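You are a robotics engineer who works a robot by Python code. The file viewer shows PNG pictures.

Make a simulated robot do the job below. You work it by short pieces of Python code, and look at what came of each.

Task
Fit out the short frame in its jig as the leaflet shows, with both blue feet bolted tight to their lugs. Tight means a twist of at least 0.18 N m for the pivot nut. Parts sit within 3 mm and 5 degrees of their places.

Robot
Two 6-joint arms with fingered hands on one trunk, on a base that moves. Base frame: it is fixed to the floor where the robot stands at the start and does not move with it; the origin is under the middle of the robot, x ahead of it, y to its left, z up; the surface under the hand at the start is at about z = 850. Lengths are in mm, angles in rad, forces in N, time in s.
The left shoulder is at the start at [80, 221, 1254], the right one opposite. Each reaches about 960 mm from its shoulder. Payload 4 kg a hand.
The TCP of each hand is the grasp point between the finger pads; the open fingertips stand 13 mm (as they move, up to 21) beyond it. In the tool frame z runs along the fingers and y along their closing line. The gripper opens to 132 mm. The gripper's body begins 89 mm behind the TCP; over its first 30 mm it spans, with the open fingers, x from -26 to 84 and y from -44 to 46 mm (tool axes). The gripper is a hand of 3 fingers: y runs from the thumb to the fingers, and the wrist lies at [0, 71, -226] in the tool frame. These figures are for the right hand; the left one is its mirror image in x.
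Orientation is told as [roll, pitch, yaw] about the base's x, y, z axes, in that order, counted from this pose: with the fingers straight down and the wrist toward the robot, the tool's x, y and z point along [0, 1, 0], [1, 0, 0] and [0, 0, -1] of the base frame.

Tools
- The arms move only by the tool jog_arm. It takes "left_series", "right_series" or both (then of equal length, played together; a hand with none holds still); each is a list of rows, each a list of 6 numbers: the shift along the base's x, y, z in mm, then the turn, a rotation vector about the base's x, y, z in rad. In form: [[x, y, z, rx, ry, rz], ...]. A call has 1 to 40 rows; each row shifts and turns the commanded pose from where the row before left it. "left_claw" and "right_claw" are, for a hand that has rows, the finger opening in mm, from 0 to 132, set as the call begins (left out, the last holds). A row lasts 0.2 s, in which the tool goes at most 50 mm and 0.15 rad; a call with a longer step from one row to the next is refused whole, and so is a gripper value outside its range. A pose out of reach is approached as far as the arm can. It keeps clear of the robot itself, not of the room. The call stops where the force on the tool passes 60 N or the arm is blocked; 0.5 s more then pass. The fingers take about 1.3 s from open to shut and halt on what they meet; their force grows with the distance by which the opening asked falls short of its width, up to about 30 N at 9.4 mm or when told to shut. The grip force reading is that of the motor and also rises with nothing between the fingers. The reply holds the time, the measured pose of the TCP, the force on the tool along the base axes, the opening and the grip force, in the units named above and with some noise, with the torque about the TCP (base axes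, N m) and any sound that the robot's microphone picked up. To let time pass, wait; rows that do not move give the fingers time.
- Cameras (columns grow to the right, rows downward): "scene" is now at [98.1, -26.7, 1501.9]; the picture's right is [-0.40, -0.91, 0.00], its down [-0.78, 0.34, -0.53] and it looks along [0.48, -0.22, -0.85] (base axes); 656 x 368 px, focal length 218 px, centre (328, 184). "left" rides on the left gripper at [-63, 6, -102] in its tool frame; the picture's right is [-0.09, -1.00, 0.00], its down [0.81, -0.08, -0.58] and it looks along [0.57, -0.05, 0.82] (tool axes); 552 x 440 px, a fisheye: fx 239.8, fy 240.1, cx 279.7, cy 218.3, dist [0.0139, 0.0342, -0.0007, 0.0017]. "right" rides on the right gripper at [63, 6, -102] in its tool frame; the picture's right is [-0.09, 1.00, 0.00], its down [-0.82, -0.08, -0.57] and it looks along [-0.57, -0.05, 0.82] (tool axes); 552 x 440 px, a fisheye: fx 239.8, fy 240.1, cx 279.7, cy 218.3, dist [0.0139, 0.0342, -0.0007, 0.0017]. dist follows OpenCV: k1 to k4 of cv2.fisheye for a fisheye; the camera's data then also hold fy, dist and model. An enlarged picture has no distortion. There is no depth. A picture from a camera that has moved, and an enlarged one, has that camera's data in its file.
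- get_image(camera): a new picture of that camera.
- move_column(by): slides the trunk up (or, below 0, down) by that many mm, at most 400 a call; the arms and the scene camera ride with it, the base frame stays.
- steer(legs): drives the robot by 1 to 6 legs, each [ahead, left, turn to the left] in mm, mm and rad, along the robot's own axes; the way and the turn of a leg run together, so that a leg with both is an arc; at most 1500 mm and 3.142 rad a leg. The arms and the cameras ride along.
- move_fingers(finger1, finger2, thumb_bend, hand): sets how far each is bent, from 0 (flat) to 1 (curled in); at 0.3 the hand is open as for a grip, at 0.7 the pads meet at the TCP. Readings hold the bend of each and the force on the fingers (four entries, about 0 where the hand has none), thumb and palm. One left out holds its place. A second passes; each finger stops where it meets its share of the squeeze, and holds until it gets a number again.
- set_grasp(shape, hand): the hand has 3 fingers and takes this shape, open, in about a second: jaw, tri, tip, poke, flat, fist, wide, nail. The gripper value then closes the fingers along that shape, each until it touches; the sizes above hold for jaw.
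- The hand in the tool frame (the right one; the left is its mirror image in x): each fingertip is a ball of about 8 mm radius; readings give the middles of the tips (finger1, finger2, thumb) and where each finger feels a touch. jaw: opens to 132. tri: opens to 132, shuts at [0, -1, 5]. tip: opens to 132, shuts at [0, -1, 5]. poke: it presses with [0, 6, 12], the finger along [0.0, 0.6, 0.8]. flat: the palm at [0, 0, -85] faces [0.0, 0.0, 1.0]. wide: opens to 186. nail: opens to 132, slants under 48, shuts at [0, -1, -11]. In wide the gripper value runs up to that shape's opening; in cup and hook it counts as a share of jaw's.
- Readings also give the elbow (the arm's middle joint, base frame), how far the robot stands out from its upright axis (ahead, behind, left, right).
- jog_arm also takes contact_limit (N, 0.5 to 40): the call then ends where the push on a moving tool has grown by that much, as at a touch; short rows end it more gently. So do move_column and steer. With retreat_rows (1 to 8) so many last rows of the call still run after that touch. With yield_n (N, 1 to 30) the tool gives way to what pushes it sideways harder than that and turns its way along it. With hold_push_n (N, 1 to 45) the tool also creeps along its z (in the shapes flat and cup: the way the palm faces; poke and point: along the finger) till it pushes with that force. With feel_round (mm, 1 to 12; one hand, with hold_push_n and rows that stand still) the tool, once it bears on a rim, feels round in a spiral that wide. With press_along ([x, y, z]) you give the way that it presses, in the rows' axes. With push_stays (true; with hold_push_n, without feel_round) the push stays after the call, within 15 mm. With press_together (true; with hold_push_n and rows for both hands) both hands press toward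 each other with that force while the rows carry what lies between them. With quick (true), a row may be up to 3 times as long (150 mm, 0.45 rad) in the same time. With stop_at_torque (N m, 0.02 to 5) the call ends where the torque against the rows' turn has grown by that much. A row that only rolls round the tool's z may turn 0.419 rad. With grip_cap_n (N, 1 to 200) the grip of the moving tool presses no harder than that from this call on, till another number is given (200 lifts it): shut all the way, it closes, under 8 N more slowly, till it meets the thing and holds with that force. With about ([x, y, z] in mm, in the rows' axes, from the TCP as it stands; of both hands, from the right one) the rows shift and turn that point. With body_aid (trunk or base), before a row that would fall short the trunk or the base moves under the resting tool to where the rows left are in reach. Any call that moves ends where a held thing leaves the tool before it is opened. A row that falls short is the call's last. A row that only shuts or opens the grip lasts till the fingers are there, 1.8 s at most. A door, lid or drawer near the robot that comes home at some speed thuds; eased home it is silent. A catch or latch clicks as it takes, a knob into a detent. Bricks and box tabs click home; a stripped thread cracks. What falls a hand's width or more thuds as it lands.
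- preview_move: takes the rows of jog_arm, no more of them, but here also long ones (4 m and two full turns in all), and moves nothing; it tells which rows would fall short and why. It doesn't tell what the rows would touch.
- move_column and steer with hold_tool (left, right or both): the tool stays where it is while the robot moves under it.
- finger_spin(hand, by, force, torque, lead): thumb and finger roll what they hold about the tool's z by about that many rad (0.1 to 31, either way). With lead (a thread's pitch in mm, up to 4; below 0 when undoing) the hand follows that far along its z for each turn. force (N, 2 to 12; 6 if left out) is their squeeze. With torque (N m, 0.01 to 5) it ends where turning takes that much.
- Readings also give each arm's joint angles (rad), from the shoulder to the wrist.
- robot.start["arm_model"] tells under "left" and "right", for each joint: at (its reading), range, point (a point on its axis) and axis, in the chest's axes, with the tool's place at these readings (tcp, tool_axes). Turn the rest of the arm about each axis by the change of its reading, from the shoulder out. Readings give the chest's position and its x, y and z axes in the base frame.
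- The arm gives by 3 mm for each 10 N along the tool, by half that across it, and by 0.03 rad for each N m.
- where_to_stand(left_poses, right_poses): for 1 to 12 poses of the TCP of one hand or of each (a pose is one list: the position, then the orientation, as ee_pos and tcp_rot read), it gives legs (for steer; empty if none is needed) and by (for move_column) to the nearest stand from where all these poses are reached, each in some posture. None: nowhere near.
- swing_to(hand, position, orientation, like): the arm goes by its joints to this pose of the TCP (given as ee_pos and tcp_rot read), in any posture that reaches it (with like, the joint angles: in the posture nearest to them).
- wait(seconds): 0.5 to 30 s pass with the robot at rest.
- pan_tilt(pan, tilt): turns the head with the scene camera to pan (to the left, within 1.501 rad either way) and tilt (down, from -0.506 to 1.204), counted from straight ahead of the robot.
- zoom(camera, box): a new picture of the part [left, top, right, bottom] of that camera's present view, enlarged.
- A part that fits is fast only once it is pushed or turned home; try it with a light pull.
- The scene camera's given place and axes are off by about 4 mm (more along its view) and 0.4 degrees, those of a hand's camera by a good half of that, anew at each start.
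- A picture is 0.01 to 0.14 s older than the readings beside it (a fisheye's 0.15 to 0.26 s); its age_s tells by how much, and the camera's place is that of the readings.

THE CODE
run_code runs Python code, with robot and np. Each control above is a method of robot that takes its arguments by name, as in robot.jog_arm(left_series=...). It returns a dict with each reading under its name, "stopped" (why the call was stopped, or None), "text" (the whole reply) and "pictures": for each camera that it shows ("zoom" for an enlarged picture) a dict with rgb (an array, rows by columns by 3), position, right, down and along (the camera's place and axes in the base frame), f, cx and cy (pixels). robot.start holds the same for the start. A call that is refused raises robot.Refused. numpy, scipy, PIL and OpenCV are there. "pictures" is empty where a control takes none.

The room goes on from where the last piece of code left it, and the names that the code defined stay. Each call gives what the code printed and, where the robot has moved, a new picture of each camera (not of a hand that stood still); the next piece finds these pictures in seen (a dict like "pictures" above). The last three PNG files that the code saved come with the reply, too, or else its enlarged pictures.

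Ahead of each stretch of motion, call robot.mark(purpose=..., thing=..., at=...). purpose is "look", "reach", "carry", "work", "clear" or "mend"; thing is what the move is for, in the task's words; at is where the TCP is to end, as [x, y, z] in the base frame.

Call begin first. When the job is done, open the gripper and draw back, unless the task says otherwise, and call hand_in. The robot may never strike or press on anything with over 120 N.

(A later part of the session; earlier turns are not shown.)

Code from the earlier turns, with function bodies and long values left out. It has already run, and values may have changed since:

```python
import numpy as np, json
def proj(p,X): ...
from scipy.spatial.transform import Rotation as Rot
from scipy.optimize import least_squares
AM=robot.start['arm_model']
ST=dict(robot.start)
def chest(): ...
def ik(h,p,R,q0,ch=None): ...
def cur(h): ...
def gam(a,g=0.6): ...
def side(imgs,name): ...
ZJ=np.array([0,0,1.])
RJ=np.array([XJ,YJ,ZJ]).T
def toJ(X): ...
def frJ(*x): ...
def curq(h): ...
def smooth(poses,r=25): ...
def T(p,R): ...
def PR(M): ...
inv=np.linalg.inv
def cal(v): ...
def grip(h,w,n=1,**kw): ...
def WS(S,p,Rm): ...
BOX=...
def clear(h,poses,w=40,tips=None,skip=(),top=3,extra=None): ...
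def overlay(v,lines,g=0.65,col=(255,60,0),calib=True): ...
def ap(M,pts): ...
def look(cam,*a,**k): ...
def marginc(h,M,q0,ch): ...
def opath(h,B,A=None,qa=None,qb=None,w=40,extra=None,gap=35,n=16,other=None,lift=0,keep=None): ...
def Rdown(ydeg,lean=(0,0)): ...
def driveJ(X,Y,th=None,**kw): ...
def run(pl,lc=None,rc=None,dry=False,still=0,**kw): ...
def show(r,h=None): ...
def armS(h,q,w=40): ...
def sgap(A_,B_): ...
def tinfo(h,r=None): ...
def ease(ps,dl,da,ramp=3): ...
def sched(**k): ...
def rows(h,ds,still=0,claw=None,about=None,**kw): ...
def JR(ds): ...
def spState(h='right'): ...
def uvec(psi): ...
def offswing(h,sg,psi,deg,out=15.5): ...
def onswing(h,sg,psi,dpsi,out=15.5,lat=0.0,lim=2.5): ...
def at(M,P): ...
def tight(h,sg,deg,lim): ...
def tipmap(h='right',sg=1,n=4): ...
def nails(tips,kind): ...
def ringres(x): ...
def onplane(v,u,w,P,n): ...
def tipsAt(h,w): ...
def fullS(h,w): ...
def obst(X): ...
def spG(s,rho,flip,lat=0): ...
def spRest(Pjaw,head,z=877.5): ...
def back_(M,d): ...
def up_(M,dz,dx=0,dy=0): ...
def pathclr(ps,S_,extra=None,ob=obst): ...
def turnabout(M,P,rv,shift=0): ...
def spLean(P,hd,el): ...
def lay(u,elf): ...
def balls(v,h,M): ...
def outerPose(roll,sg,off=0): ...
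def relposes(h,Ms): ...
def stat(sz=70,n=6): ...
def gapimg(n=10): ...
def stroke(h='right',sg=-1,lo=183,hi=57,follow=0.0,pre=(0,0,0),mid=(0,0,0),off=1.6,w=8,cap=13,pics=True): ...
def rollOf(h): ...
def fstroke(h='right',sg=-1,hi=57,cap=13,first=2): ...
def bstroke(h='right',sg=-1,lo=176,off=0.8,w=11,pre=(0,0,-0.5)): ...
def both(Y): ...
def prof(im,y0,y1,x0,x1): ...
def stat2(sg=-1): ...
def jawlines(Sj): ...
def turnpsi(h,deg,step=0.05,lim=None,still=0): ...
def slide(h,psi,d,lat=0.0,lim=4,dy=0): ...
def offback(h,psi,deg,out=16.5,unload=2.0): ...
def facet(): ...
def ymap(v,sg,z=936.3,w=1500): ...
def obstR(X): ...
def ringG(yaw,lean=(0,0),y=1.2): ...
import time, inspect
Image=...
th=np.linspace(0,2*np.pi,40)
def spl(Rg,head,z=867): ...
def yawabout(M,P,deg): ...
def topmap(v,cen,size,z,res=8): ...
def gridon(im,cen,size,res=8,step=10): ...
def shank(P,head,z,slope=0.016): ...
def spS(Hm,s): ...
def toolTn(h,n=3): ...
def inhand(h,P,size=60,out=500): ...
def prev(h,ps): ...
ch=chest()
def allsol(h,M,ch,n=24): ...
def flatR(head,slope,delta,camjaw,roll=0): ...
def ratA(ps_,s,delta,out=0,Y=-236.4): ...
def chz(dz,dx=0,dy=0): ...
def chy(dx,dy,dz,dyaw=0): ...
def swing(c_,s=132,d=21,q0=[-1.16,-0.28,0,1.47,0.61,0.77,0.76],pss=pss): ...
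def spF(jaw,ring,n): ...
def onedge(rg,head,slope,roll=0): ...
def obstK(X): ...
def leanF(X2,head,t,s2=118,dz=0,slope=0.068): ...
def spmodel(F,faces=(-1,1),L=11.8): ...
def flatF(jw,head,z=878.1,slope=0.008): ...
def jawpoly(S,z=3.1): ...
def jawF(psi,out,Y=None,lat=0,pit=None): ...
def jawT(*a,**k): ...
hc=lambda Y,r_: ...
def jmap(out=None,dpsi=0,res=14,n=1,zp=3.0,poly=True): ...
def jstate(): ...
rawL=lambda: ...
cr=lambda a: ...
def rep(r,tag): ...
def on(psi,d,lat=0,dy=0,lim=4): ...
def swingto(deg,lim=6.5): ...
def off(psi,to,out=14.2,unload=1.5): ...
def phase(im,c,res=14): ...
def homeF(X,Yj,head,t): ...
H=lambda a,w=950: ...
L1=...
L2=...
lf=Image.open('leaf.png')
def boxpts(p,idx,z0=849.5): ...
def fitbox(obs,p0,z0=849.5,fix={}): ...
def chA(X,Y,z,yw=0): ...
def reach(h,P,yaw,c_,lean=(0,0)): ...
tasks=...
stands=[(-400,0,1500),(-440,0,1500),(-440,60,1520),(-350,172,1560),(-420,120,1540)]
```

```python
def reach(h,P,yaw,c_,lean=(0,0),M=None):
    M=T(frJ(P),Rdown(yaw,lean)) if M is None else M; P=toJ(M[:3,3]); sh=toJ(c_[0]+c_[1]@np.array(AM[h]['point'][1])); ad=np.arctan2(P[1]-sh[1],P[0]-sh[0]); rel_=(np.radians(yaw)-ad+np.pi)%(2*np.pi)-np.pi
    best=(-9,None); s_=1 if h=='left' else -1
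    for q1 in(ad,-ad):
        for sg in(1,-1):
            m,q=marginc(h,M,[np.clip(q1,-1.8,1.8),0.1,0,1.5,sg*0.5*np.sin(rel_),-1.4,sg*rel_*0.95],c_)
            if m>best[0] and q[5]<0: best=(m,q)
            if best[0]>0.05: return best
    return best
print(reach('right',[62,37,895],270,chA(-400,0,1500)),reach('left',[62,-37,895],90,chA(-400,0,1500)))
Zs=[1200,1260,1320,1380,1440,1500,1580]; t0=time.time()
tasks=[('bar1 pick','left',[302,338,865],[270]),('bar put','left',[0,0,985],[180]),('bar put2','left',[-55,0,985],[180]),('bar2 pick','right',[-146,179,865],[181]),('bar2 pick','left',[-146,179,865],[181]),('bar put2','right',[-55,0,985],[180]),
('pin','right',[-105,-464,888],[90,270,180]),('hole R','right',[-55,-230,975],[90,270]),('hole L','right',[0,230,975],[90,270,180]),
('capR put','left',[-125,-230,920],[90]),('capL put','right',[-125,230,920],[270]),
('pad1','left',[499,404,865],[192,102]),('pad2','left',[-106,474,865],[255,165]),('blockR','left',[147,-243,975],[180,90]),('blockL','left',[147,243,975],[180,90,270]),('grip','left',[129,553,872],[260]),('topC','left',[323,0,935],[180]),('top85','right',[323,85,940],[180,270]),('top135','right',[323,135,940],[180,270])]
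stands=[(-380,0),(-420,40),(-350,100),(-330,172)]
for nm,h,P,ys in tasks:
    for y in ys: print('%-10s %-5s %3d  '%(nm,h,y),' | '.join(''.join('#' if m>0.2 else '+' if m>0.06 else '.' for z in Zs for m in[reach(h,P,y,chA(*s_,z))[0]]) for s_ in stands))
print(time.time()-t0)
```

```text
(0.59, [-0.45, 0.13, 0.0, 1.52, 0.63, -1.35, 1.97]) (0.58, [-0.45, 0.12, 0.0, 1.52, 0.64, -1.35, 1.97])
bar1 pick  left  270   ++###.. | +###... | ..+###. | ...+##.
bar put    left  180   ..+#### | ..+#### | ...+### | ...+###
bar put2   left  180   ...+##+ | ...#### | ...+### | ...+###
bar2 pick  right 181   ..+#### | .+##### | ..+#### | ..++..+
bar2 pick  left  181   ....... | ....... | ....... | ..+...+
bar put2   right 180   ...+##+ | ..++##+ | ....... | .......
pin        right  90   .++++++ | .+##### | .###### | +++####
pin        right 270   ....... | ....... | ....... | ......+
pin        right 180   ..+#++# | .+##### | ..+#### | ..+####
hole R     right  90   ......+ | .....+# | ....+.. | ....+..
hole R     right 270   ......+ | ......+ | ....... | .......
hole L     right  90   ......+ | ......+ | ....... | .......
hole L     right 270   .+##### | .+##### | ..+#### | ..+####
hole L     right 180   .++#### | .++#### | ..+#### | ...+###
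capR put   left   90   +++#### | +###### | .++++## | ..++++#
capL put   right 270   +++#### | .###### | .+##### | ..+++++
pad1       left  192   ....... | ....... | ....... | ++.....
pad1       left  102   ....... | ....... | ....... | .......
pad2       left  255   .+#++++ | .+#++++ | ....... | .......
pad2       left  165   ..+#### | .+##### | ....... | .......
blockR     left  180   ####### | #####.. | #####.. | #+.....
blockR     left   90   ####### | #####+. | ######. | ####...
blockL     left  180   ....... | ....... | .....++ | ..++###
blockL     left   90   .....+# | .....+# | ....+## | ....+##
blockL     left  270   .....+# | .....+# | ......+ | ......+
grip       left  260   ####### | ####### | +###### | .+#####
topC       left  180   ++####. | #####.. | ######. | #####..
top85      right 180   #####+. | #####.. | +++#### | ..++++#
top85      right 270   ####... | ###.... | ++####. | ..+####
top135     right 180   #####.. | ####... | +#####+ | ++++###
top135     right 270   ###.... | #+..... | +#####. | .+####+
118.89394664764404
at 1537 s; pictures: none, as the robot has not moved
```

```python
S1=(-405,50,1410); c1=chA(*S1); cj=toJ(ch[0]); dv=np.array([S1[0]-cj[0],S1[1]-cj[1],S1[2]-cj[2]]); print(dv.round())
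for nm,h,P,y in[('bar1 pick','left',[302.6,338,858],270),('bar1 hi','left',[200,338,985],265),('bar1 put','left',[0,0,930],180),('bar1 puthi','left',[0,0,985],180),('bar2 pick','right',[-146.5,178.7,858],181.4),('bar2 hi','right',[-146.5,178.7,975],181.4),('bar2 put','right',[-55,0,930],180),('bar2 puthi','right',[-55,0,965],180)]:
    print(nm,reach(h,P,y,c1))
HR_=T(frJ(np.array([-146.5,178.7,925])-dv),Rdown(181.4)); HL_=T(frJ(np.array([270,338,930])-dv),Rdown(270))
print(toJ(HR_[:3,3]).round(),toJ(HL_[:3,3]).round())
qR=reach('right',None,181.4,ch,M=HR_); qL=reach('left',None,270,ch,M=HL_); print(qR,qL)
BOX['key']=([140,-85,860],[245,122,886])
pL=opath('left',PR(HL_),qb=qL[1],w=60,gap=40); pR=opath('right',PR(HR_),qb=qR[1],w=36,gap=45)
pL=ease(pL,40,0.13); pR=ease(pR,40,0.13); print(len(pL),len(pR)); clear('left',pL[1:],w=60); clear('right',pR[1:],w=36)
def armgap(pl,wl=40,wr=40,exL=None,exR=None):
    ql,qr_=curq('left'),curq('right'); g=[]
    for a,b in zip(pl['left'],pl['right']):
        ql=ik('left',*a,ql)[0]; qr_=ik('right',*b,qr_)[0]; A=armS('left',ql,wl); B=armS('right',qr_,wr)
        if exL is not None: A=np.vstack([A,WS(exL,*a)])
        if exR is not None: B=np.vstack([B,WS(exR,*b)])
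        g.append(round(float(sgap(A,B))))
    return g
pl=sched(left=(pL,0),right=(pR,0)); print(armgap(pl,60,36)); print([toJ(p).round().tolist() for p,_ in pR[::3]]); print(run(pl,dry=True))
```

```text
[-52. 221. -74.]
bar1 pick (0.3, [-0.0, 0.83, 0.0, 0.55, -0.71, -1.43, -1.44])
bar1 hi (0.14, [-0.0, 0.46, 0.0, 1.58, -0.73, -1.87, -1.94])
bar1 put (0.49, [-0.81, 0.03, 0.0, 2.0, -0.48, -1.52, -2.44])
bar1 puthi (0.35, [-0.81, 0.1, 0.0, 2.1, -0.48, -1.66, -2.51])
bar2 pick (0.43, [-1.26, -0.03, 0.0, 1.86, -0.65, -1.56, -1.99])
bar2 hi (0.17, [-1.26, 0.06, 0.0, 2.11, -0.68, -1.83, -2.2])
bar2 put (0.2, [-0.7, -0.26, 0.0, 2.29, -0.43, -1.47, -2.52])
bar2 puthi (0.21, [-0.7, -0.21, 0.0, 2.36, -0.43, -1.58, -2.57])
[-95. -42. 999.] [ 322.  117. 1004.]
(0.29, [-1.26, 0.01, 0.0, 2.01, -0.66, -1.72, -2.11]) (0.3, [-0.0, 0.64, 0.0, 1.1, -0.7, -1.71, -1.68])
18 31
 clear left [('leaflet', (5.1, 16, 52)), ('caps', (21.3, 0, 31)), ('spanner', (30.9, 0, 28))]
 clear right [('earR', (-0.2, 0, 28)), ('lugR', (7.6, 0, 28)), ('blockR', (9.1, 0, 14))]
[185, 189, 196, 205, 221, 236, 251, 267, 281, 293, 303, 303, 298, 290, 281, 271, 260, 245, 231, 216, 188, 157, 125, 101, 78, 61, 46, 32, 22, 14, 10]
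[[113.0, -275.0, 940.0], [123.0, -283.0, 952.0], [144.0, -296.0, 976.0], [162.0, -299.0, 998.0], [173.0, -284.0, 1014.0], [178.0, -252.0, 1026.0], [166.0, -199.0, 1030.0], [105.0, -128.0, 1016.0], [20.0, -81.0, 1002.0], [-58.0, -53.0, 998.0], [-95.0, -42.0, 999.0]]
 left: 30 rows, ik err 0.0000, margins [1.71 0.32 0.58 2.16 0.12 1.32], end q [-0.    0.64  0.    1.09 -0.7  -1.7  -1.68], elbow zmin 1109
 right: 30 rows, ik err 0.0000, margins [0.61 0.12 0.49 0.53 0.29 0.9 ], end q [-1.26  0.01  0.    2.01 -0.66 -1.71 -2.11], elbow zmin 1109
every row is in reach
True
at 1539 s; pictures: scene
```

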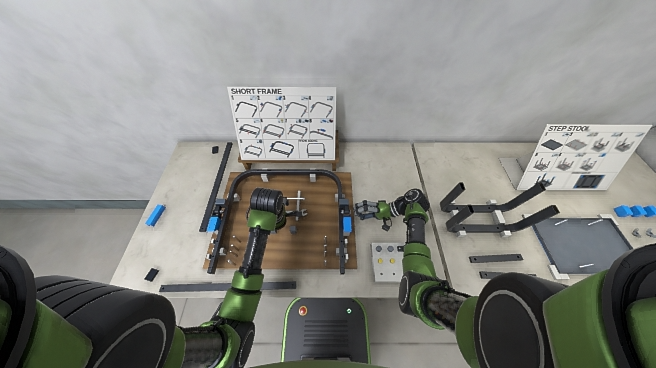

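```python
HL_=T(frJ(np.array([190,455,950])-dv),Rdown(280)); qL=reach('left',None,280,ch,M=HL_); print(qL)
pL=ease(opath('left',PR(HL_),qb=qL[1],w=60,gap=40,lift=15),40,0.13)
A0=cur('right'); A1=(A0[0]+RJ@[0,-14,10],A0[1])
pR=ease([A0]+opath('right',PR(HR_),A=A1,qb=qR[1],w=36,gap=45),42,0.135); clear('left',pL[1:],w=60); clear('right',pR[2:],w=36)
pl=sched(left=(pL,0),right=(pR,0)); g=armgap(pl,60,36); print(g); ok=run(pl,dry=True)
if ok and min(g)>40:
    robot.mark(purpose='reach',thing='cross bars',at=frJ([-146.5,178.7,925]).round().tolist())
    r=run(pl,rc=36)
    r=show(robot.set_grasp(shape='nail',hand='left'),'left')
```

```text
(0.2, [0.21, 0.48, 0.0, 1.43, -0.72, -1.81, -1.82])
 clear left [('caps', (21.1, 0, 31)), ('spanner', (32.4, 0, 28)), ('key', (41.8, 1, 28))]
 clear right [('earR', (11.6, 0, 28)), ('lugR', (17.6, 0, 28)), ('blockR', (22.8, 1, 28))]
[185, 197, 213, 229, 254, 280, 304, 320, 324, 326, 328, 331, 335, 339, 343, 347, 337, 315, 292, 260, 222, 187, 154, 131, 108, 87, 65, 41, 28, 17, 12]
 left: 30 rows, ik err 0.0000, margins [1.65 0.32 0.58 2.14 0.12 1.18], end q [ 0.21  0.49  0.    1.42 -0.72 -1.8  -1.82], elbow zmin 1109
 right: 30 rows, ik err 0.0000, margins [0.61 0.12 0.49 0.53 0.29 0.9 ], end q [-1.26  0.01  0.    2.01 -0.66 -1.71 -2.11], elbow zmin 1109
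every row is in reach
at 1541 s; pictures: scene
```

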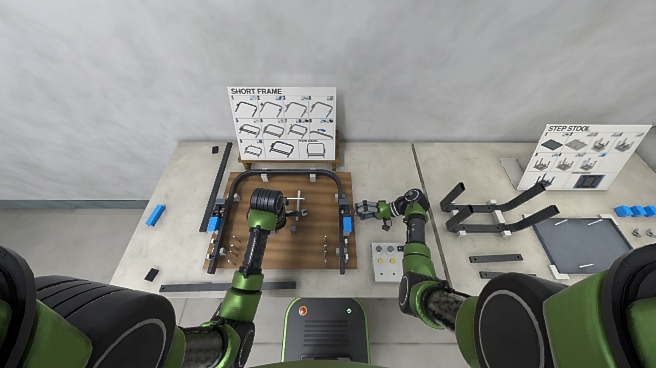

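```python
HL_=T(frJ(np.array([110,585,955])-dv),Rdown(295)); qL=reach('left',None,295,ch,M=HL_); print(qL)
pL=ease(opath('left',PR(HL_),qb=qL[1],w=60,gap=45,lift=25),40,0.13); clear('left',pL[1:],w=60,top=5)
pl=sched(left=(pL,0),right=(pR,0)); g=armgap(pl,60,36); print(g); ok=run(pl,dry=True)
A=armS('left',np.array(qL[1]),60); A[:,:3]+=RJ@dv
for P in([-146.5,178.7,858],[-146.5,178.7,950]):
    q_=reach('right',P,181.4,c1)[1]; B=armS('right',np.array(q_),36); B[:,:3]+=RJ@dv; print('gap at pick',sgap(A,B))
if ok and min(g)>40:
    robot.mark(purpose='reach',thing='cross bars',at=frJ([-146.5,178.7,925]).round().tolist())
    r=run(pl,rc=36)
    r=show(robot.set_grasp(shape='nail',hand='left'),'left')
```

```text
(0.19, [0.49, 0.45, 0.0, 1.49, -0.72, -1.82, -1.86])
 clear left [('caps', (21.6, 0, 31)), ('spanner', (33.1, 0, 28)), ('blockL', (43.3, 7, 29)), ('key', (43.7, 1, 28)), ('board', (50.2, 0, 28))]
[185, 200, 218, 241, 277, 313, 325, 328, 331, 335, 339, 344, 349, 354, 360, 365, 371, 367, 344, 311, 271, 235, 201, 175, 145, 120, 98, 74, 60, 49, 43]
 left: 30 rows, ik err 0.0000, margins [1.38 0.32 0.54 2.14 0.12 1.15], end q [ 0.49  0.46  0.    1.48 -0.72 -1.82 -1.85], elbow zmin 1109
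 right: 30 rows, ik err 0.0000, margins [0.61 0.12 0.49 0.53 0.29 0.9 ], end q [-1.26  0.01  0.    2.01 -0.66 -1.71 -2.11], elbow zmin 1109
every row is in reach
gap at pick 60.14985301498825
gap at pick 38.59682613416737
 left: 30 rows, ik err 0.0000, margins [1.38 0.32 0.54 2.14 0.12 1.15], end q [ 0.49  0.46  0.    1.48 -0.72 -1.82 -1.85], elbow zmin 1109
 right: 30 rows, ik err 0.0000, margins [0.61 0.12 0.49 0.53 0.29 0.9 ], end q [-1.26  0.01  0.    2.01 -0.66 -1.71 -2.11], elbow zmin 1109
t=1551.9 stop=None
 left J[161.9, 364.9, 1028.5] F(J)[0.4, -0.0, 0.7] T(J)[-0.0, 0.02, -0.02] w 22.5 gf 0.0 q [0.49, 0.45, 1.51, -0.72, -1.83, -1.86]
 right J[-94.2, -42.4, 998.9] F(J)[0.1, 0.1, 0.4] T(J)[0.0, 0.0, 0.02] w 35.0 gf 0.0 q [-1.26, -0.0, 2.03, -0.66, -1.71, -2.11]
  >> stops so far: 1
  left J [ 161.9  364.9 1028.5]  miss(J) [ 0.   1.  -0.7] rot miss [-2.  0.  1.]
  right J [-94.2 -42.4 998.9]  miss(J) [ 0.4  0.  -0.3] rot miss [ 5. -2.  4.]
t=1552.8 stop=None
 left J[163.4, 364.8, 1030.3] F(J)[-0.6, 0.2, -0.1] T(J)[0.03, 0.0, -0.03] w 131.7 gf 0.0 q [0.49, 0.45, 1.51, -0.72, -1.83, -1.86]
  >> stops so far: 1
at 1553 s; pictures: scene, right, left
```

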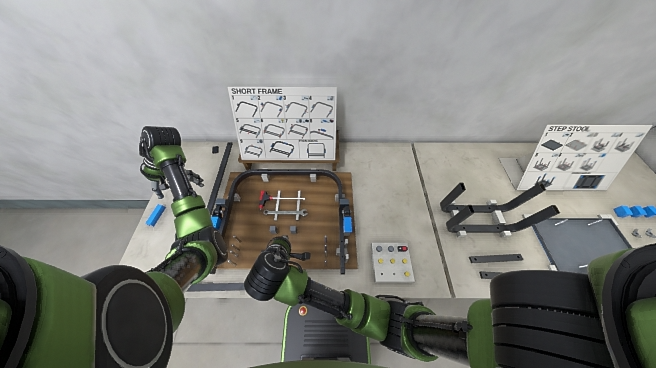

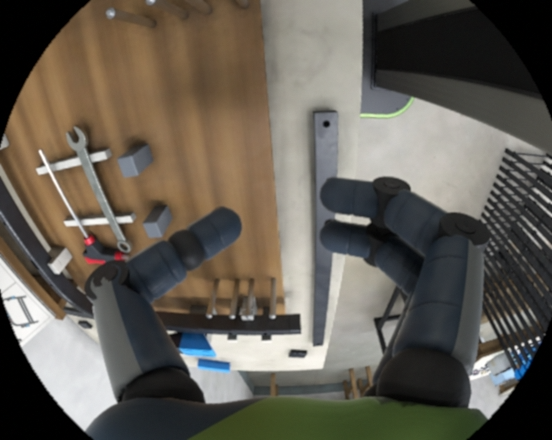

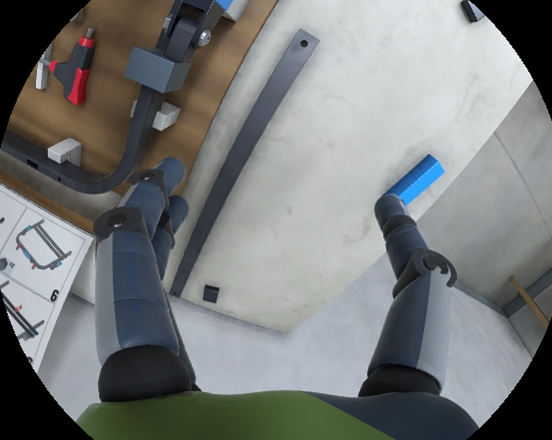

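```python
vP=look('scene',frJ([-60,-420,880]),170,900,n=3); vF=look('scene',frJ([90,-250,940]),140,900,n=3)
vb1=look('left',frJ([71,337,861]),60,480,n=2); vb2=look('left',frJ([533,338,861]),90,480,n=2); vb3=look('right',frJ([-141,-52,861]),60,480,n=2); vg=look('left',frJ([129,553,862]),130,480,n=2)
side([gam(vP['rgb'],0.8),gam(vF['rgb'],0.6)],'a.png'); side([gam(v['rgb'],0.6) for v in(vb1,vb2,vb3,vg)],'b.png')
robot.mark(purpose='reach',thing='near cross bar',at=frJ([-146.5,178.7,925]).round().tolist())
r=driveJ(-405,50); r=show(robot.move_column(by=-74)); ch=chest(); print(toJ(ch[0]).round(1))
```

```text
t=1555.5 stop=None
 left J[111.9, 583.3, 1030.8] F(J)[0.4, 0.1, 0.4] T(J)[-0.0, 0.02, -0.02] w 130.8 gf 0.0 q [0.49, 0.45, 1.51, -0.72, -1.83, -1.86]
 right J[-145.0, 176.5, 998.8] F(J)[0.3, -0.7, 0.3] T(J)[-0.02, -0.01, -0.01] w 35.0 gf 0.1 q [-1.26, -0.0, 2.03, -0.66, -1.71, -2.11]
  >> stops so far: 1
chest J [-402.7   51.  1484.7]
t=1556.9 stop=None
 left J[112.6, 584.5, 957.1] F(J)[-0.8, -0.2, -0.2] T(J)[0.0, 0.0, 0.02] w 130.8 gf 0.0 q [0.49, 0.45, 1.51, -0.72, -1.83, -1.87]
 right J[-144.0, 177.4, 925.8] F(J)[0.7, 0.1, 0.4] T(J)[-0.04, 0.02, 0.02] w 35.0 gf 0.0 q [-1.26, -0.0, 2.03, -0.66, -1.71, -2.11]
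  >> stops so far: 1
[-403.3   51.5 1410.4]
at 1557 s; pictures: scene, right, left, a.png, b.png
```

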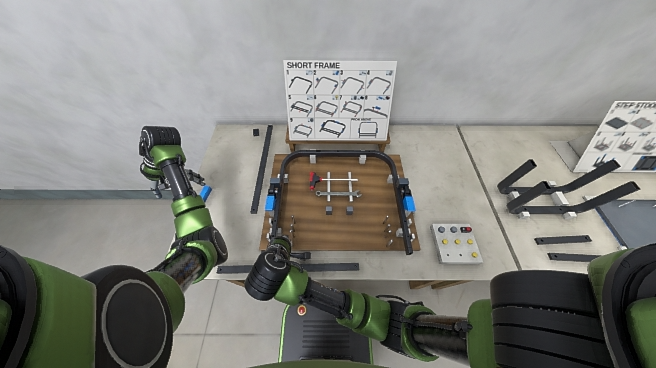

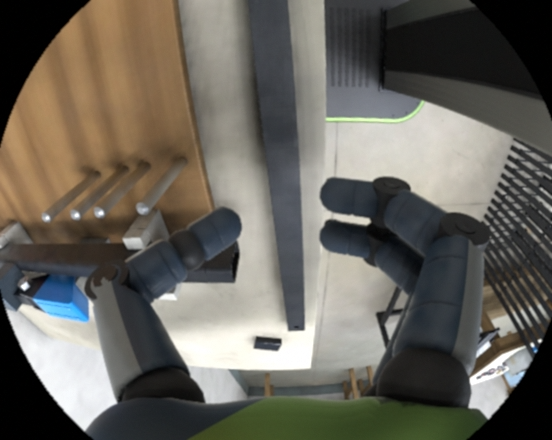

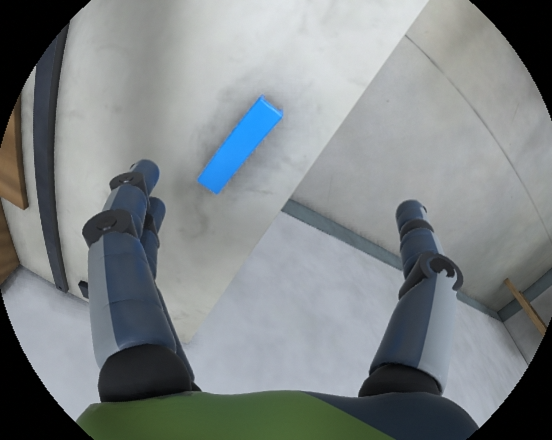

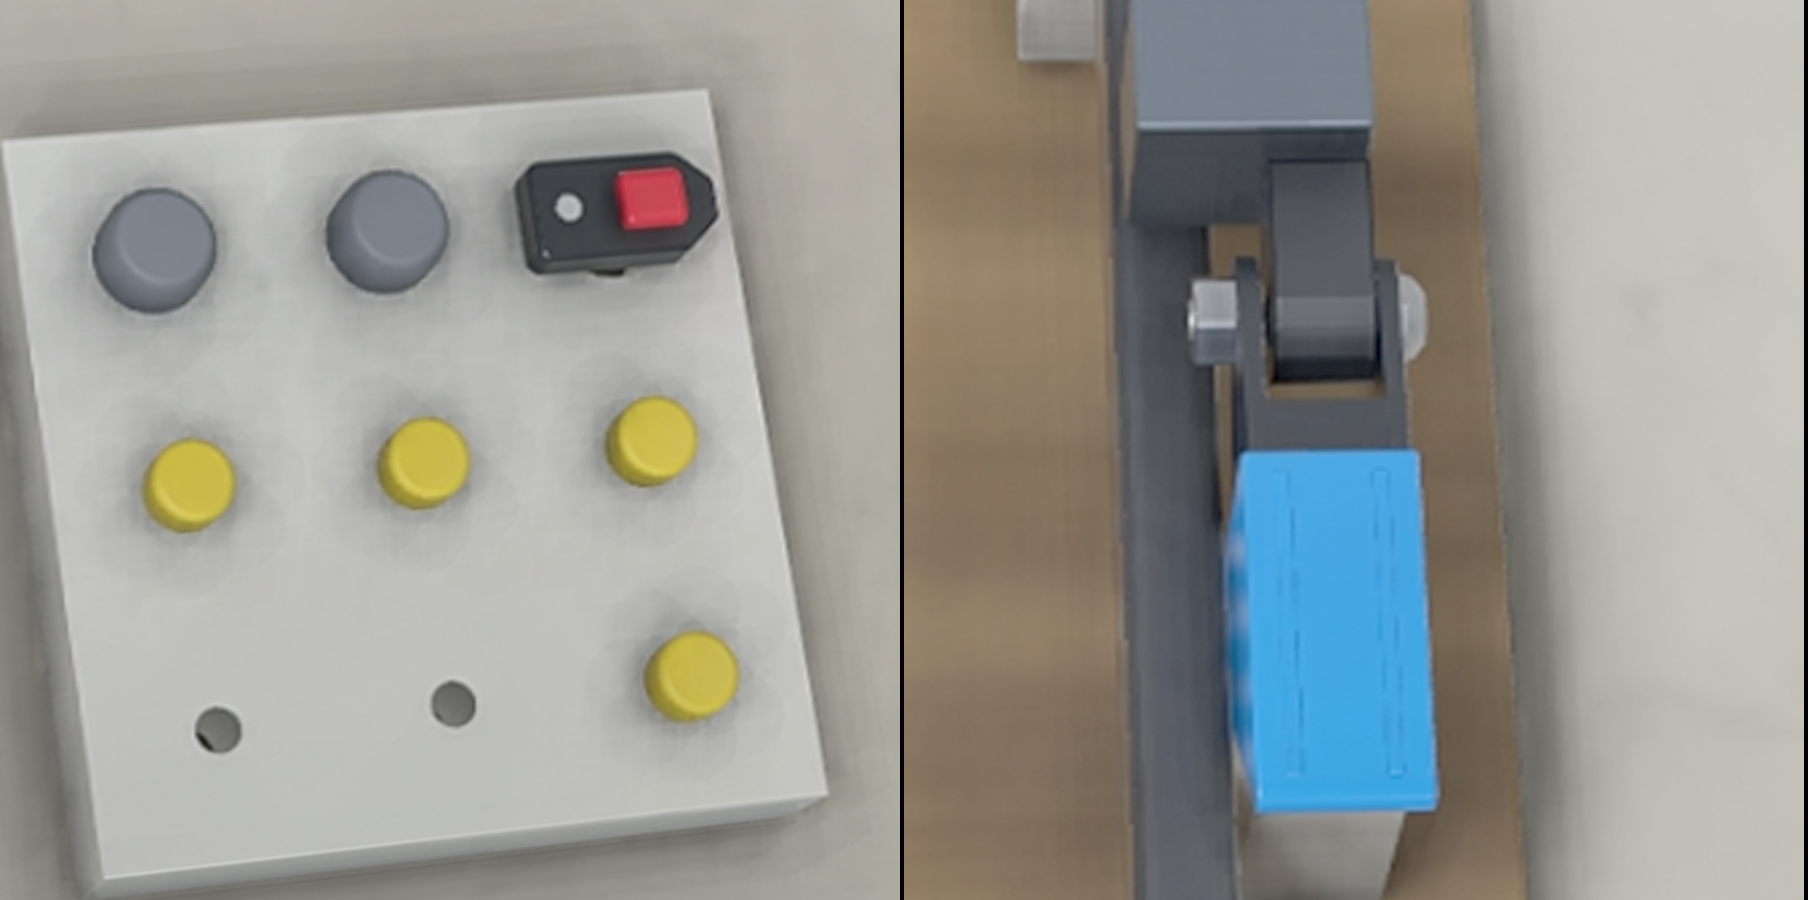

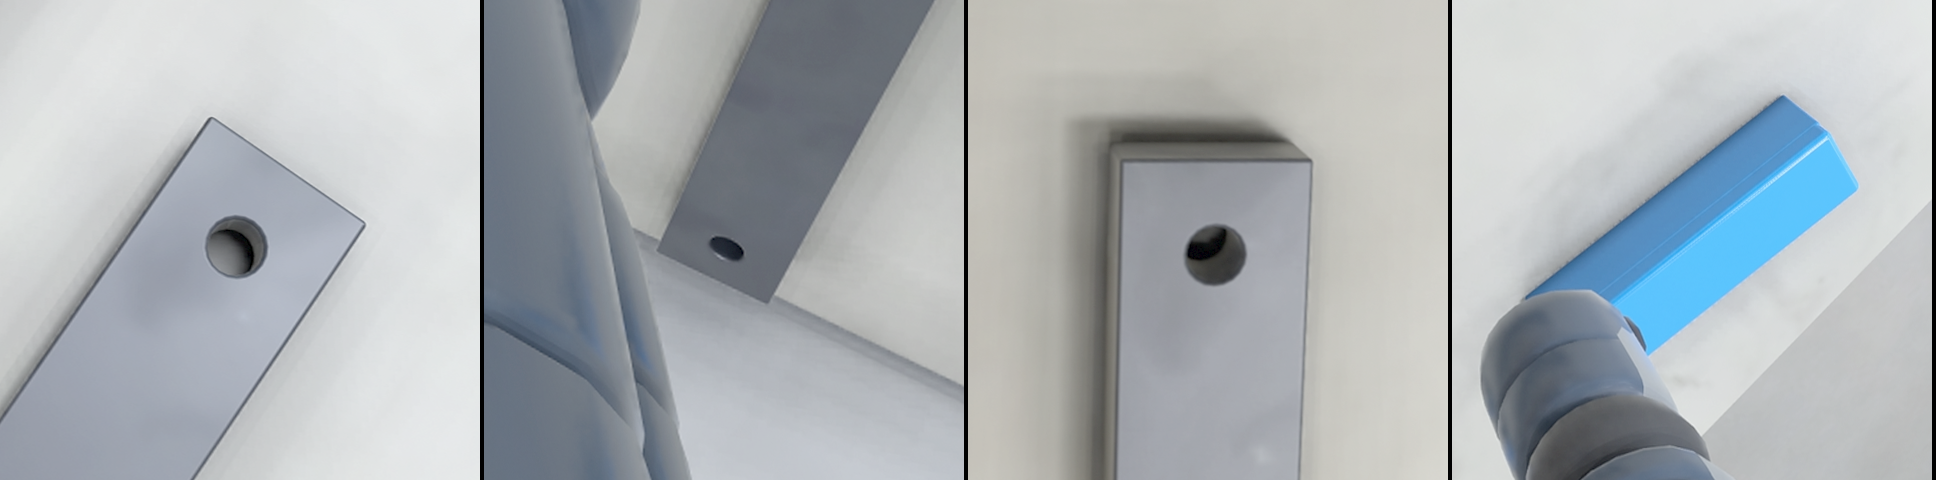

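```python
print(ST['right_fingertips'],ST['left_fingertips'])
v=look('right',frJ([-146,150,861]),160,900,n=2); e1=look('scene',frJ([-141,-52,861]),60,480,n=3); e2=look('scene',frJ([-152,410,861]),60,480,n=3); e3=look('right',frJ([-152,410,861]),60,480,n=2)
side([gridon(topmap(v,(-146,150),120,861.3,7),(-146,150),120,7)],'a.png')
side([gridon(topmap(e1,(-141,-52),50,861.3,9),(-141,-52),50,9),gridon(topmap(e2,(-152,410),50,861.3,9),(-152,410),50,9),gridon(topmap(e3,(-152,410),50,861.3,9),(-152,410),50,9),gridon(topmap(vb3,(-141,-52),50,861.3,9),(-141,-52),50,9)],'b.png')
```

```text
[[11.8, 25.1, -11.4], [-11.3, 25.5, -11.2], [-0.6, -27.1, -12.3]] [[-12.2, 74.0, 4.8], [12.1, 73.5, 5.6], [0.0, -75.6, 3.9]]
at 1557 s; pictures: a.png, b.png
```

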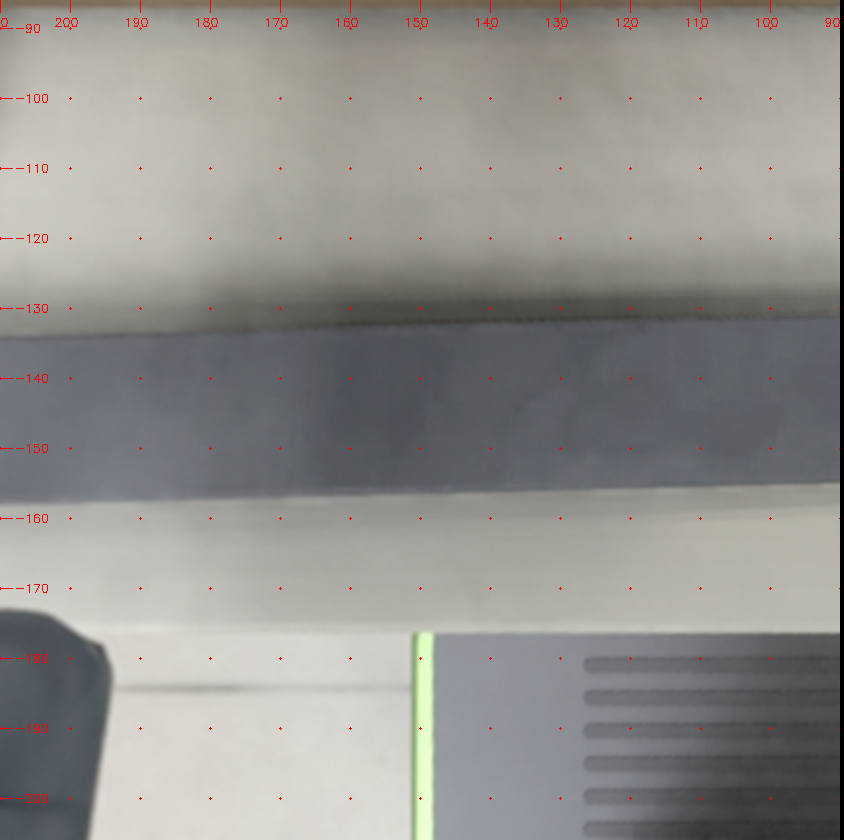

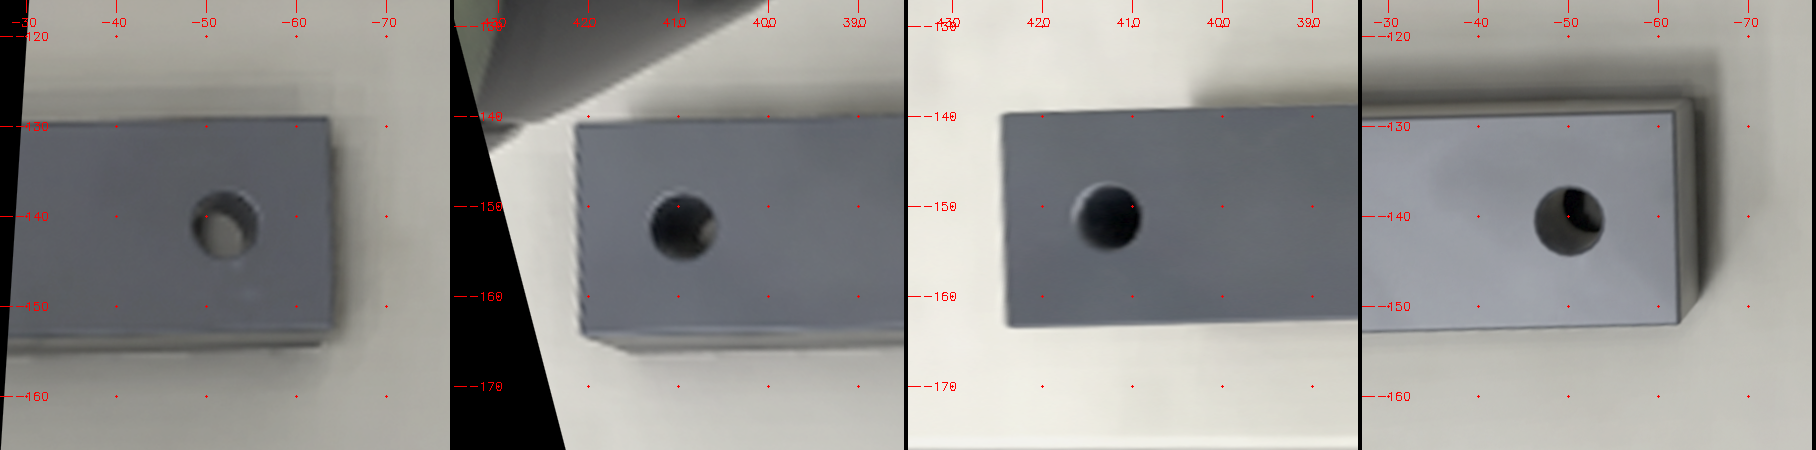

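```python
GB=T(frJ([-145.1,180.2,849.0]),Rdown(181.35)); GB=T(GB[:3,3]-GB[:3,:3]@[0,-0.5,0],GB[:3,:3])
robot.mark(purpose='reach',thing='near cross bar',at=GB[:3,3].round().tolist())
r=run({'right':ease(relposes('right',[up_(GB,16)]),22,0.1,ramp=1)},rc=32)
def fixto(h,M,n=2):
    Mt=toolTn(h,n); e=0.6*RJ.T@(M[:3,3]-Mt[:3,3])+0.4*RJ.T@(M[:3,3]-cur(h)[0]); rv=RJ.T@Rot.from_matrix(M[:3,:3]@Mt[:3,:3].T).as_rotvec(); print('  to go',e.round(1),(rv*1000).round()); return e,rv
e,rv=fixto('right',GB)
r=rows('right',[(e[0],e[1],e[2]*0.35)+tuple(rv),(0,0,e[2]*0.3),(0,0,e[2]*0.2),(0,0,e[2]*0.15),(0,0,-1.5),(0,0,-1.5)],contact_limit=3); tinfo('right',r)
v=look('right',frJ([-145,180,858]),80,800,n=2); side([gam(v['rgb'],0.6)],'a.png')
```

```text
right: 4 rows, ik err 0.0000, margins [0.6  0.43 0.54 2.21 0.3  0.89], end q [-1.27 -0.03  0.    1.87 -0.65 -1.58 -2.  ], elbow zmin 1035
t=1558.2 stop=None
 right J[-146.8, 181.1, 865.4] F(J)[-0.3, -0.1, 0.2] T(J)[-0.01, -0.02, -0.01] w 31.7 gf 0.0 q [-1.27, -0.04, 1.88, -0.65, -1.58, -2.0]
  >> stops so far: 1
  right J [-146.8  181.1  865.4]  miss(J) [-1.   0.6  0.3] rot miss [-1.  2.  1.]
  to go [  1.   -0.8 -16.5] [ 1. -2. -3.]
t=1560.1 stop=stopped in row 6 (right hand): the force on the tool changed by as much as was asked; the commanded pose now lies on the row's line, as far along as the tool got
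 right J[-145.5, 180.4, 848.8] F(J)[-0.8, 0.4, 1.2] T(J)[-0.02, -0.04, -0.01] w 31.7 gf 0.1 q [-1.27, -0.04, 1.84, -0.66, -1.55, -1.96]
  >> stops so far: 1 | stopped in row 6 (right hand): the force on the tool changed by as much as was asked; the commanded pose now lies on the row's line, as far along as the tool got
  tipsJ [[-168.4, 167.2, 859.4], [-169.9, 191.5, 860.4], [-120.0, 180.1, 860.4]] TCP [-145.2  179.7  848.8]
   ['right_touch: [-, -, [-1.0, -24.1, -0.6]]'] tips [[12.1, 23.5, -10.5], [-12.3, 24.5, -11.5], [0.1, -25.2, -11.6]] F [0.0, 0.1, 0.0, 0.1, 1.0, 0.0]
at 1560 s; pictures: scene, right, a.png
```

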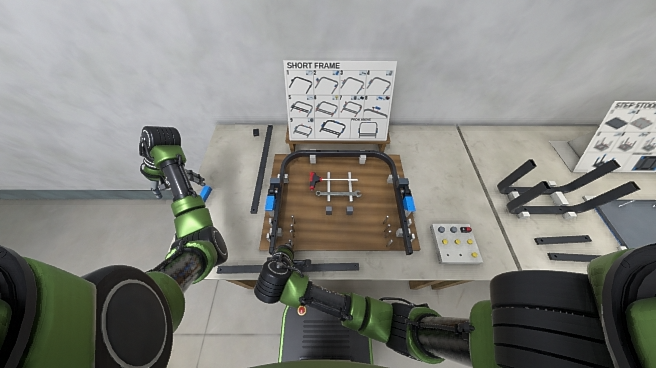

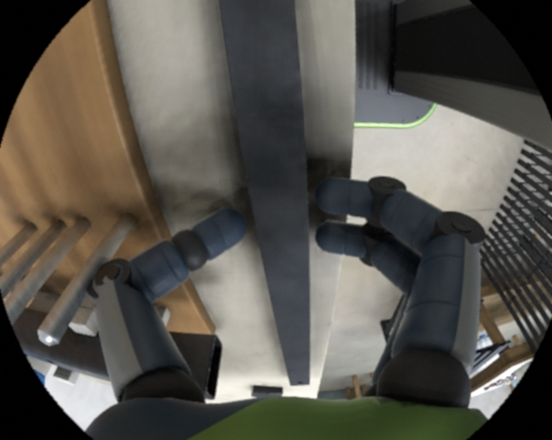

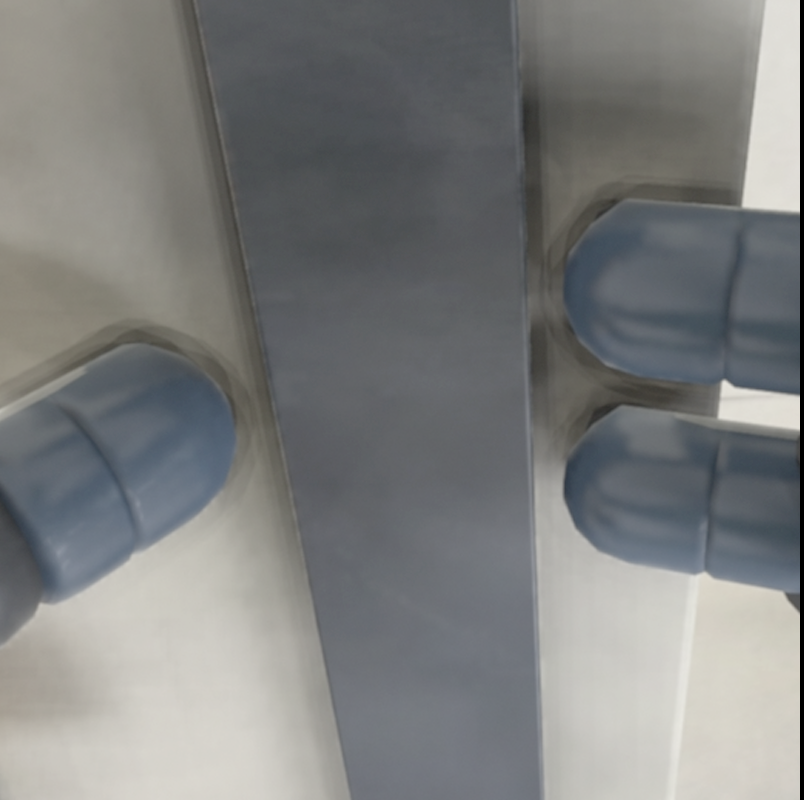

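```python
r=grip('right',0,3,grip_cap_n=18,hold_push_n=3); tinfo('right',r)
v=look('right',frJ([-145,180,858]),80,800,n=2); side([gam(v['rgb'],0.6)],'a.png')
```

```text
t=1562.3 stop=None
 right J[-144.7, 177.6, 847.8] F(J)[0.7, 0.4, 4.6] T(J)[0.02, 0.0, 0.02] w 20.8 gf 17.9 q [-1.27, -0.04, 1.83, -0.65, -1.54, -1.96]
  >> stops so far: 1
  tips [[12.2, 17.3, -11.1], [-12.6, 18.2, -12.0], [0.7, -17.8, -12.3]] forces [7.9, 8.3, 0.1, 0.1, 17.9, 0.1]
  tipsJ [[-161.8, 165.2, 859.0], [-163.2, 190.0, 859.9], [-126.9, 177.3, 860.1]] TCP [-144.8  177.7  847.8]
   ['right_touch: [[9.9, 12.2, -10.6], [-11.9, 12.3, -11.8], [1.0, -11.9, -12.3]]'] tips [[12.2, 17.3, -11.1], [-12.6, 18.2, -12.0], [0.7, -17.8, -12.3]] F [7.9, 8.3, 0.1, 0.1, 17.9, 0.1]
at 1562 s; pictures: scene, right, a.png
```

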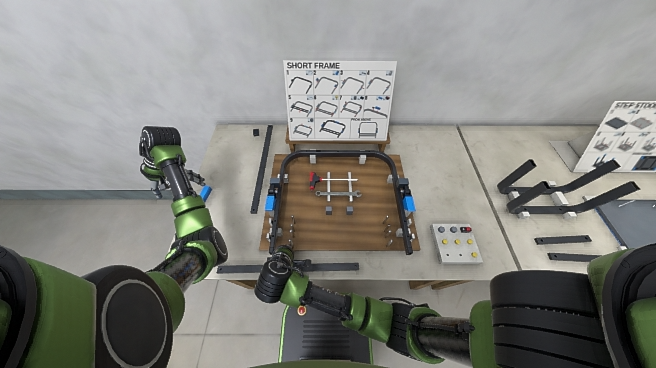

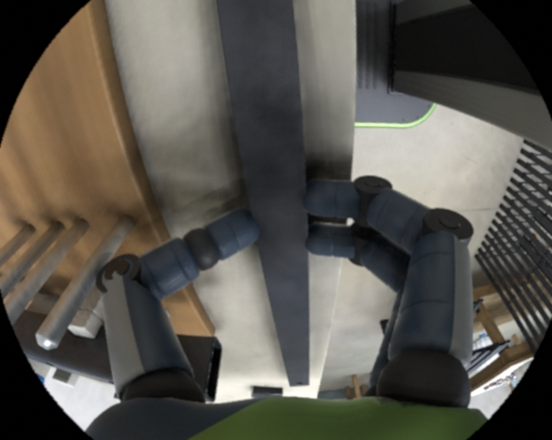

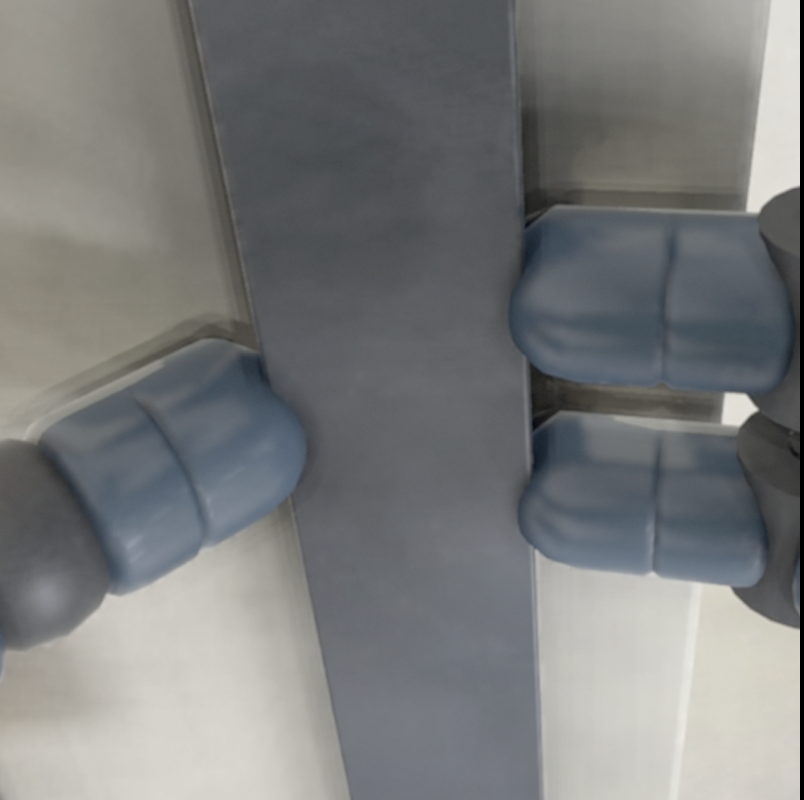

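```python
robot.mark(purpose='carry',thing='near cross bar',at=frJ([-55,0,921]).round().tolist())
Mt=toolTn('right',2); BAR0=T(frJ([-145.1+0.3,179.6,855.5]),RJ@Rot.from_euler('z',1.35,degrees=True).as_matrix()); B_t=inv(Mt)@BAR0
def barlines(B,z=6): return [ap(B,np.array([[11.9,242.6,z],[11.9,-242.6,z],[-11.9,-242.6,z],[-11.9,242.6,z],[11.9,242.6,z]]))]+[ap(B,np.c_[3.7*np.cos(th),s_*230.6+3.7*np.sin(th),np.full(40,z)]) for s_ in(-1,1)]
r=rows('right',[(0,0,3),(0,0,5),(0,0,6)],still=3); print(r['right_fingertips'],r['right_finger forces'],r.get('right_mean force'))
Bn=toolTn('right',2)@B_t
ims=[overlay(look(c,ap(Bn,np.array([[0,s_*230.,6]]))[0],70,480,n=2),barlines(Bn)) for c,s_ in(('scene',-1),('scene',1),('right',1))]+[gam(look('right',ap(Bn,np.array([[0,0,0.]]))[0],80,480,n=1)['rgb'],0.6)]
side(ims,'a.png')
```

```text
t=1563.6 stop=None
 right J[-145.9, 179.2, 860.9] F(J)[0.3, 0.0, -1.9] T(J)[-0.02, -0.03, -0.01] w 20.9 gf 18.1 q [-1.27, -0.04, 1.87, -0.65, -1.57, -1.98]
  >> stops so far: 1
[[12.2, 17.3, -11.1], [-13.0, 17.8, -10.3], [0.7, -17.8, -12.3]] [7.7, 7.6, 0.1, 0.0, 15.3, 0.0] [-0.11, -0.36, -2.4]
at 1564 s; pictures: scene, right, a.png
```

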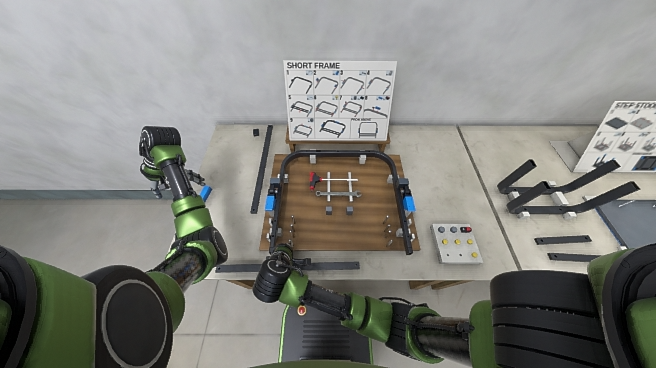

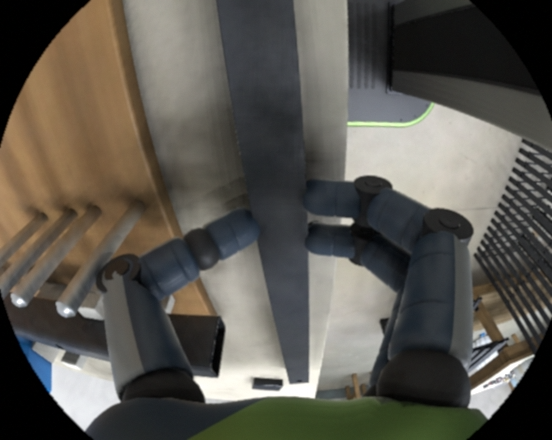

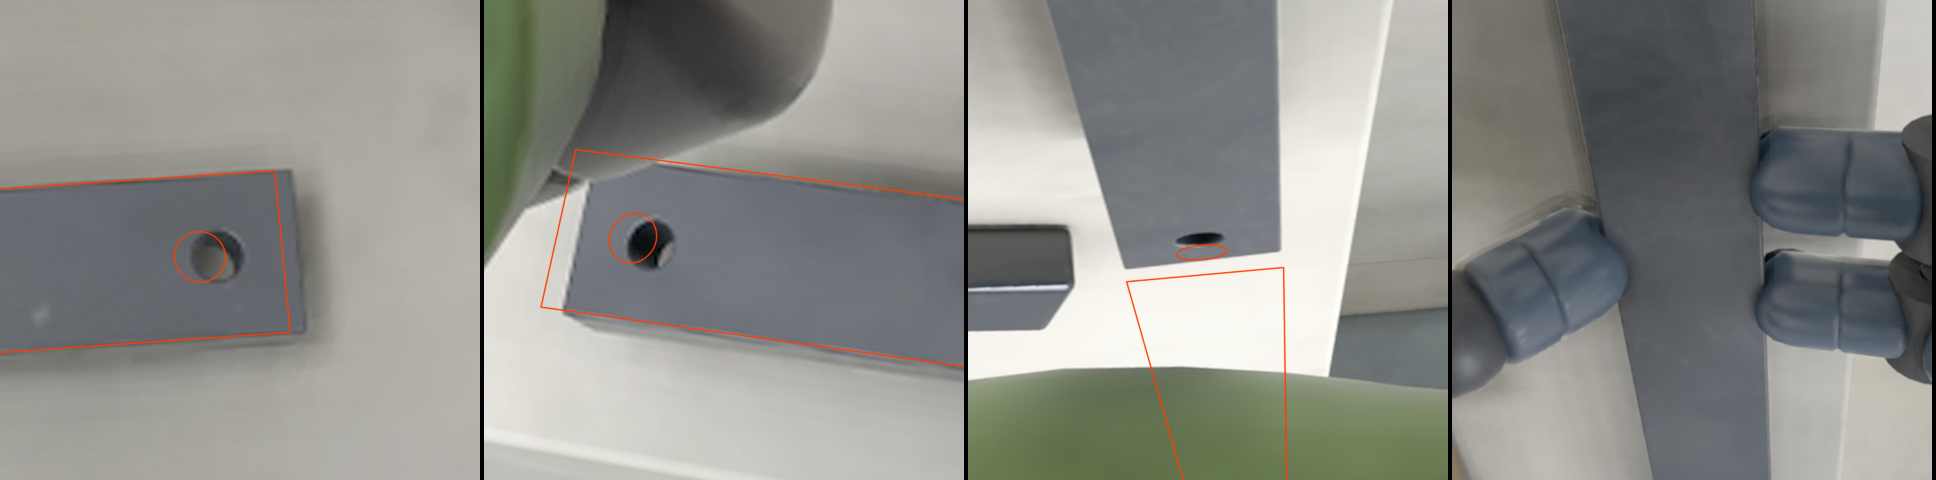

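```python
B_t=B_t@T([-0.3,-2.0,-0.5],np.eye(3))
def barT(X,Y,zb,yaw=0,pitch=0): return T(frJ([X,Y,zb+6]),RJ@Rot.from_euler('zx',[yaw,pitch],degrees=True).as_matrix())@inv(B_t)
Mt=toolTn('right',1); ps=ease(smooth(relposes('right',[up_(Mt,72),barT(-100,90,950,0.6),barT(-55,0,948),barT(-55,0,936)]),25) if False else relposes('right',[up_(Mt,40),up_(Mt,64,3,-6),barT(-128,150,947,1),barT(-70,30,950,0.2),barT(-57,4,946),barT(-55,0,937)]),24,0.1,ramp=4)
BS=np.array([np.r_[ap(B_t,np.array([[x,y,0]]))[0],6.5] for y in np.linspace(-237,237,33) for x in(-6,6)])
clear('right',ps[4:],w=20,extra=BS,top=5,skip=('table',))
r=run({'right':ps},still=2); print(r['right_fingertips'],r['right_finger forces'])
def barlook(h,X0,z=None,n=3):
    Bn=toolTn(h,2)@B_t; out=[]
    for s_ in(1,-1):
        v=look('scene',frJ([X0,s_*205,932]),120,900,n=n); L=barlines(Bn)
        im=overlay(v,L); out.append(im)
    print('bar model centre',toJ(Bn[:3,3]).round(1),'yaw',np.degrees(Rot.from_matrix(RJ.T@Bn[:3,:3]).as_rotvec()).round(2)); return out
side(barlook('right',-55),'a.png')
```

```text
clear right [('pinsL', (6.0, 12, 107)), ('stopsL', (6.2, 12, 117)), ('pinsR', (6.2, 12, 63)), ('stopsR', (6.5, 12, 53)), ('tubeL', (13.2, 12, 117))]
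 right: 16 rows, ik err 0.0000, margins [0.6  0.21 0.25 2.21 0.27 0.48], end q [-0.71 -0.25  0.    2.3  -0.43 -1.49 -2.52], elbow zmin 1034
t=1567.4 stop=None
 right J[-55.4, 0.1, 934.8] F(J)[0.1, 0.5, -2.1] T(J)[-0.0, 0.02, 0.0] w 19.8 gf 18.1 q [-0.71, -0.26, 2.31, -0.43, -1.48, -2.52]
  >> stops so far: 1
  right J [-55.4   0.1 934.8]  miss(J) [-0.1 -0.1 -1.2] rot miss [ 4. -3.  7.]
[[12.2, 17.3, -11.1], [-13.0, 17.8, -10.3], [0.7, -17.8, -12.3]] [7.2, 7.1, 0.0, 0.0, 14.2, 0.1]
bar model centre [-55.1  -0.  942.2] yaw [ 0.21 -0.17  0.35]
at 1567 s; pictures: scene, right, a.png
```

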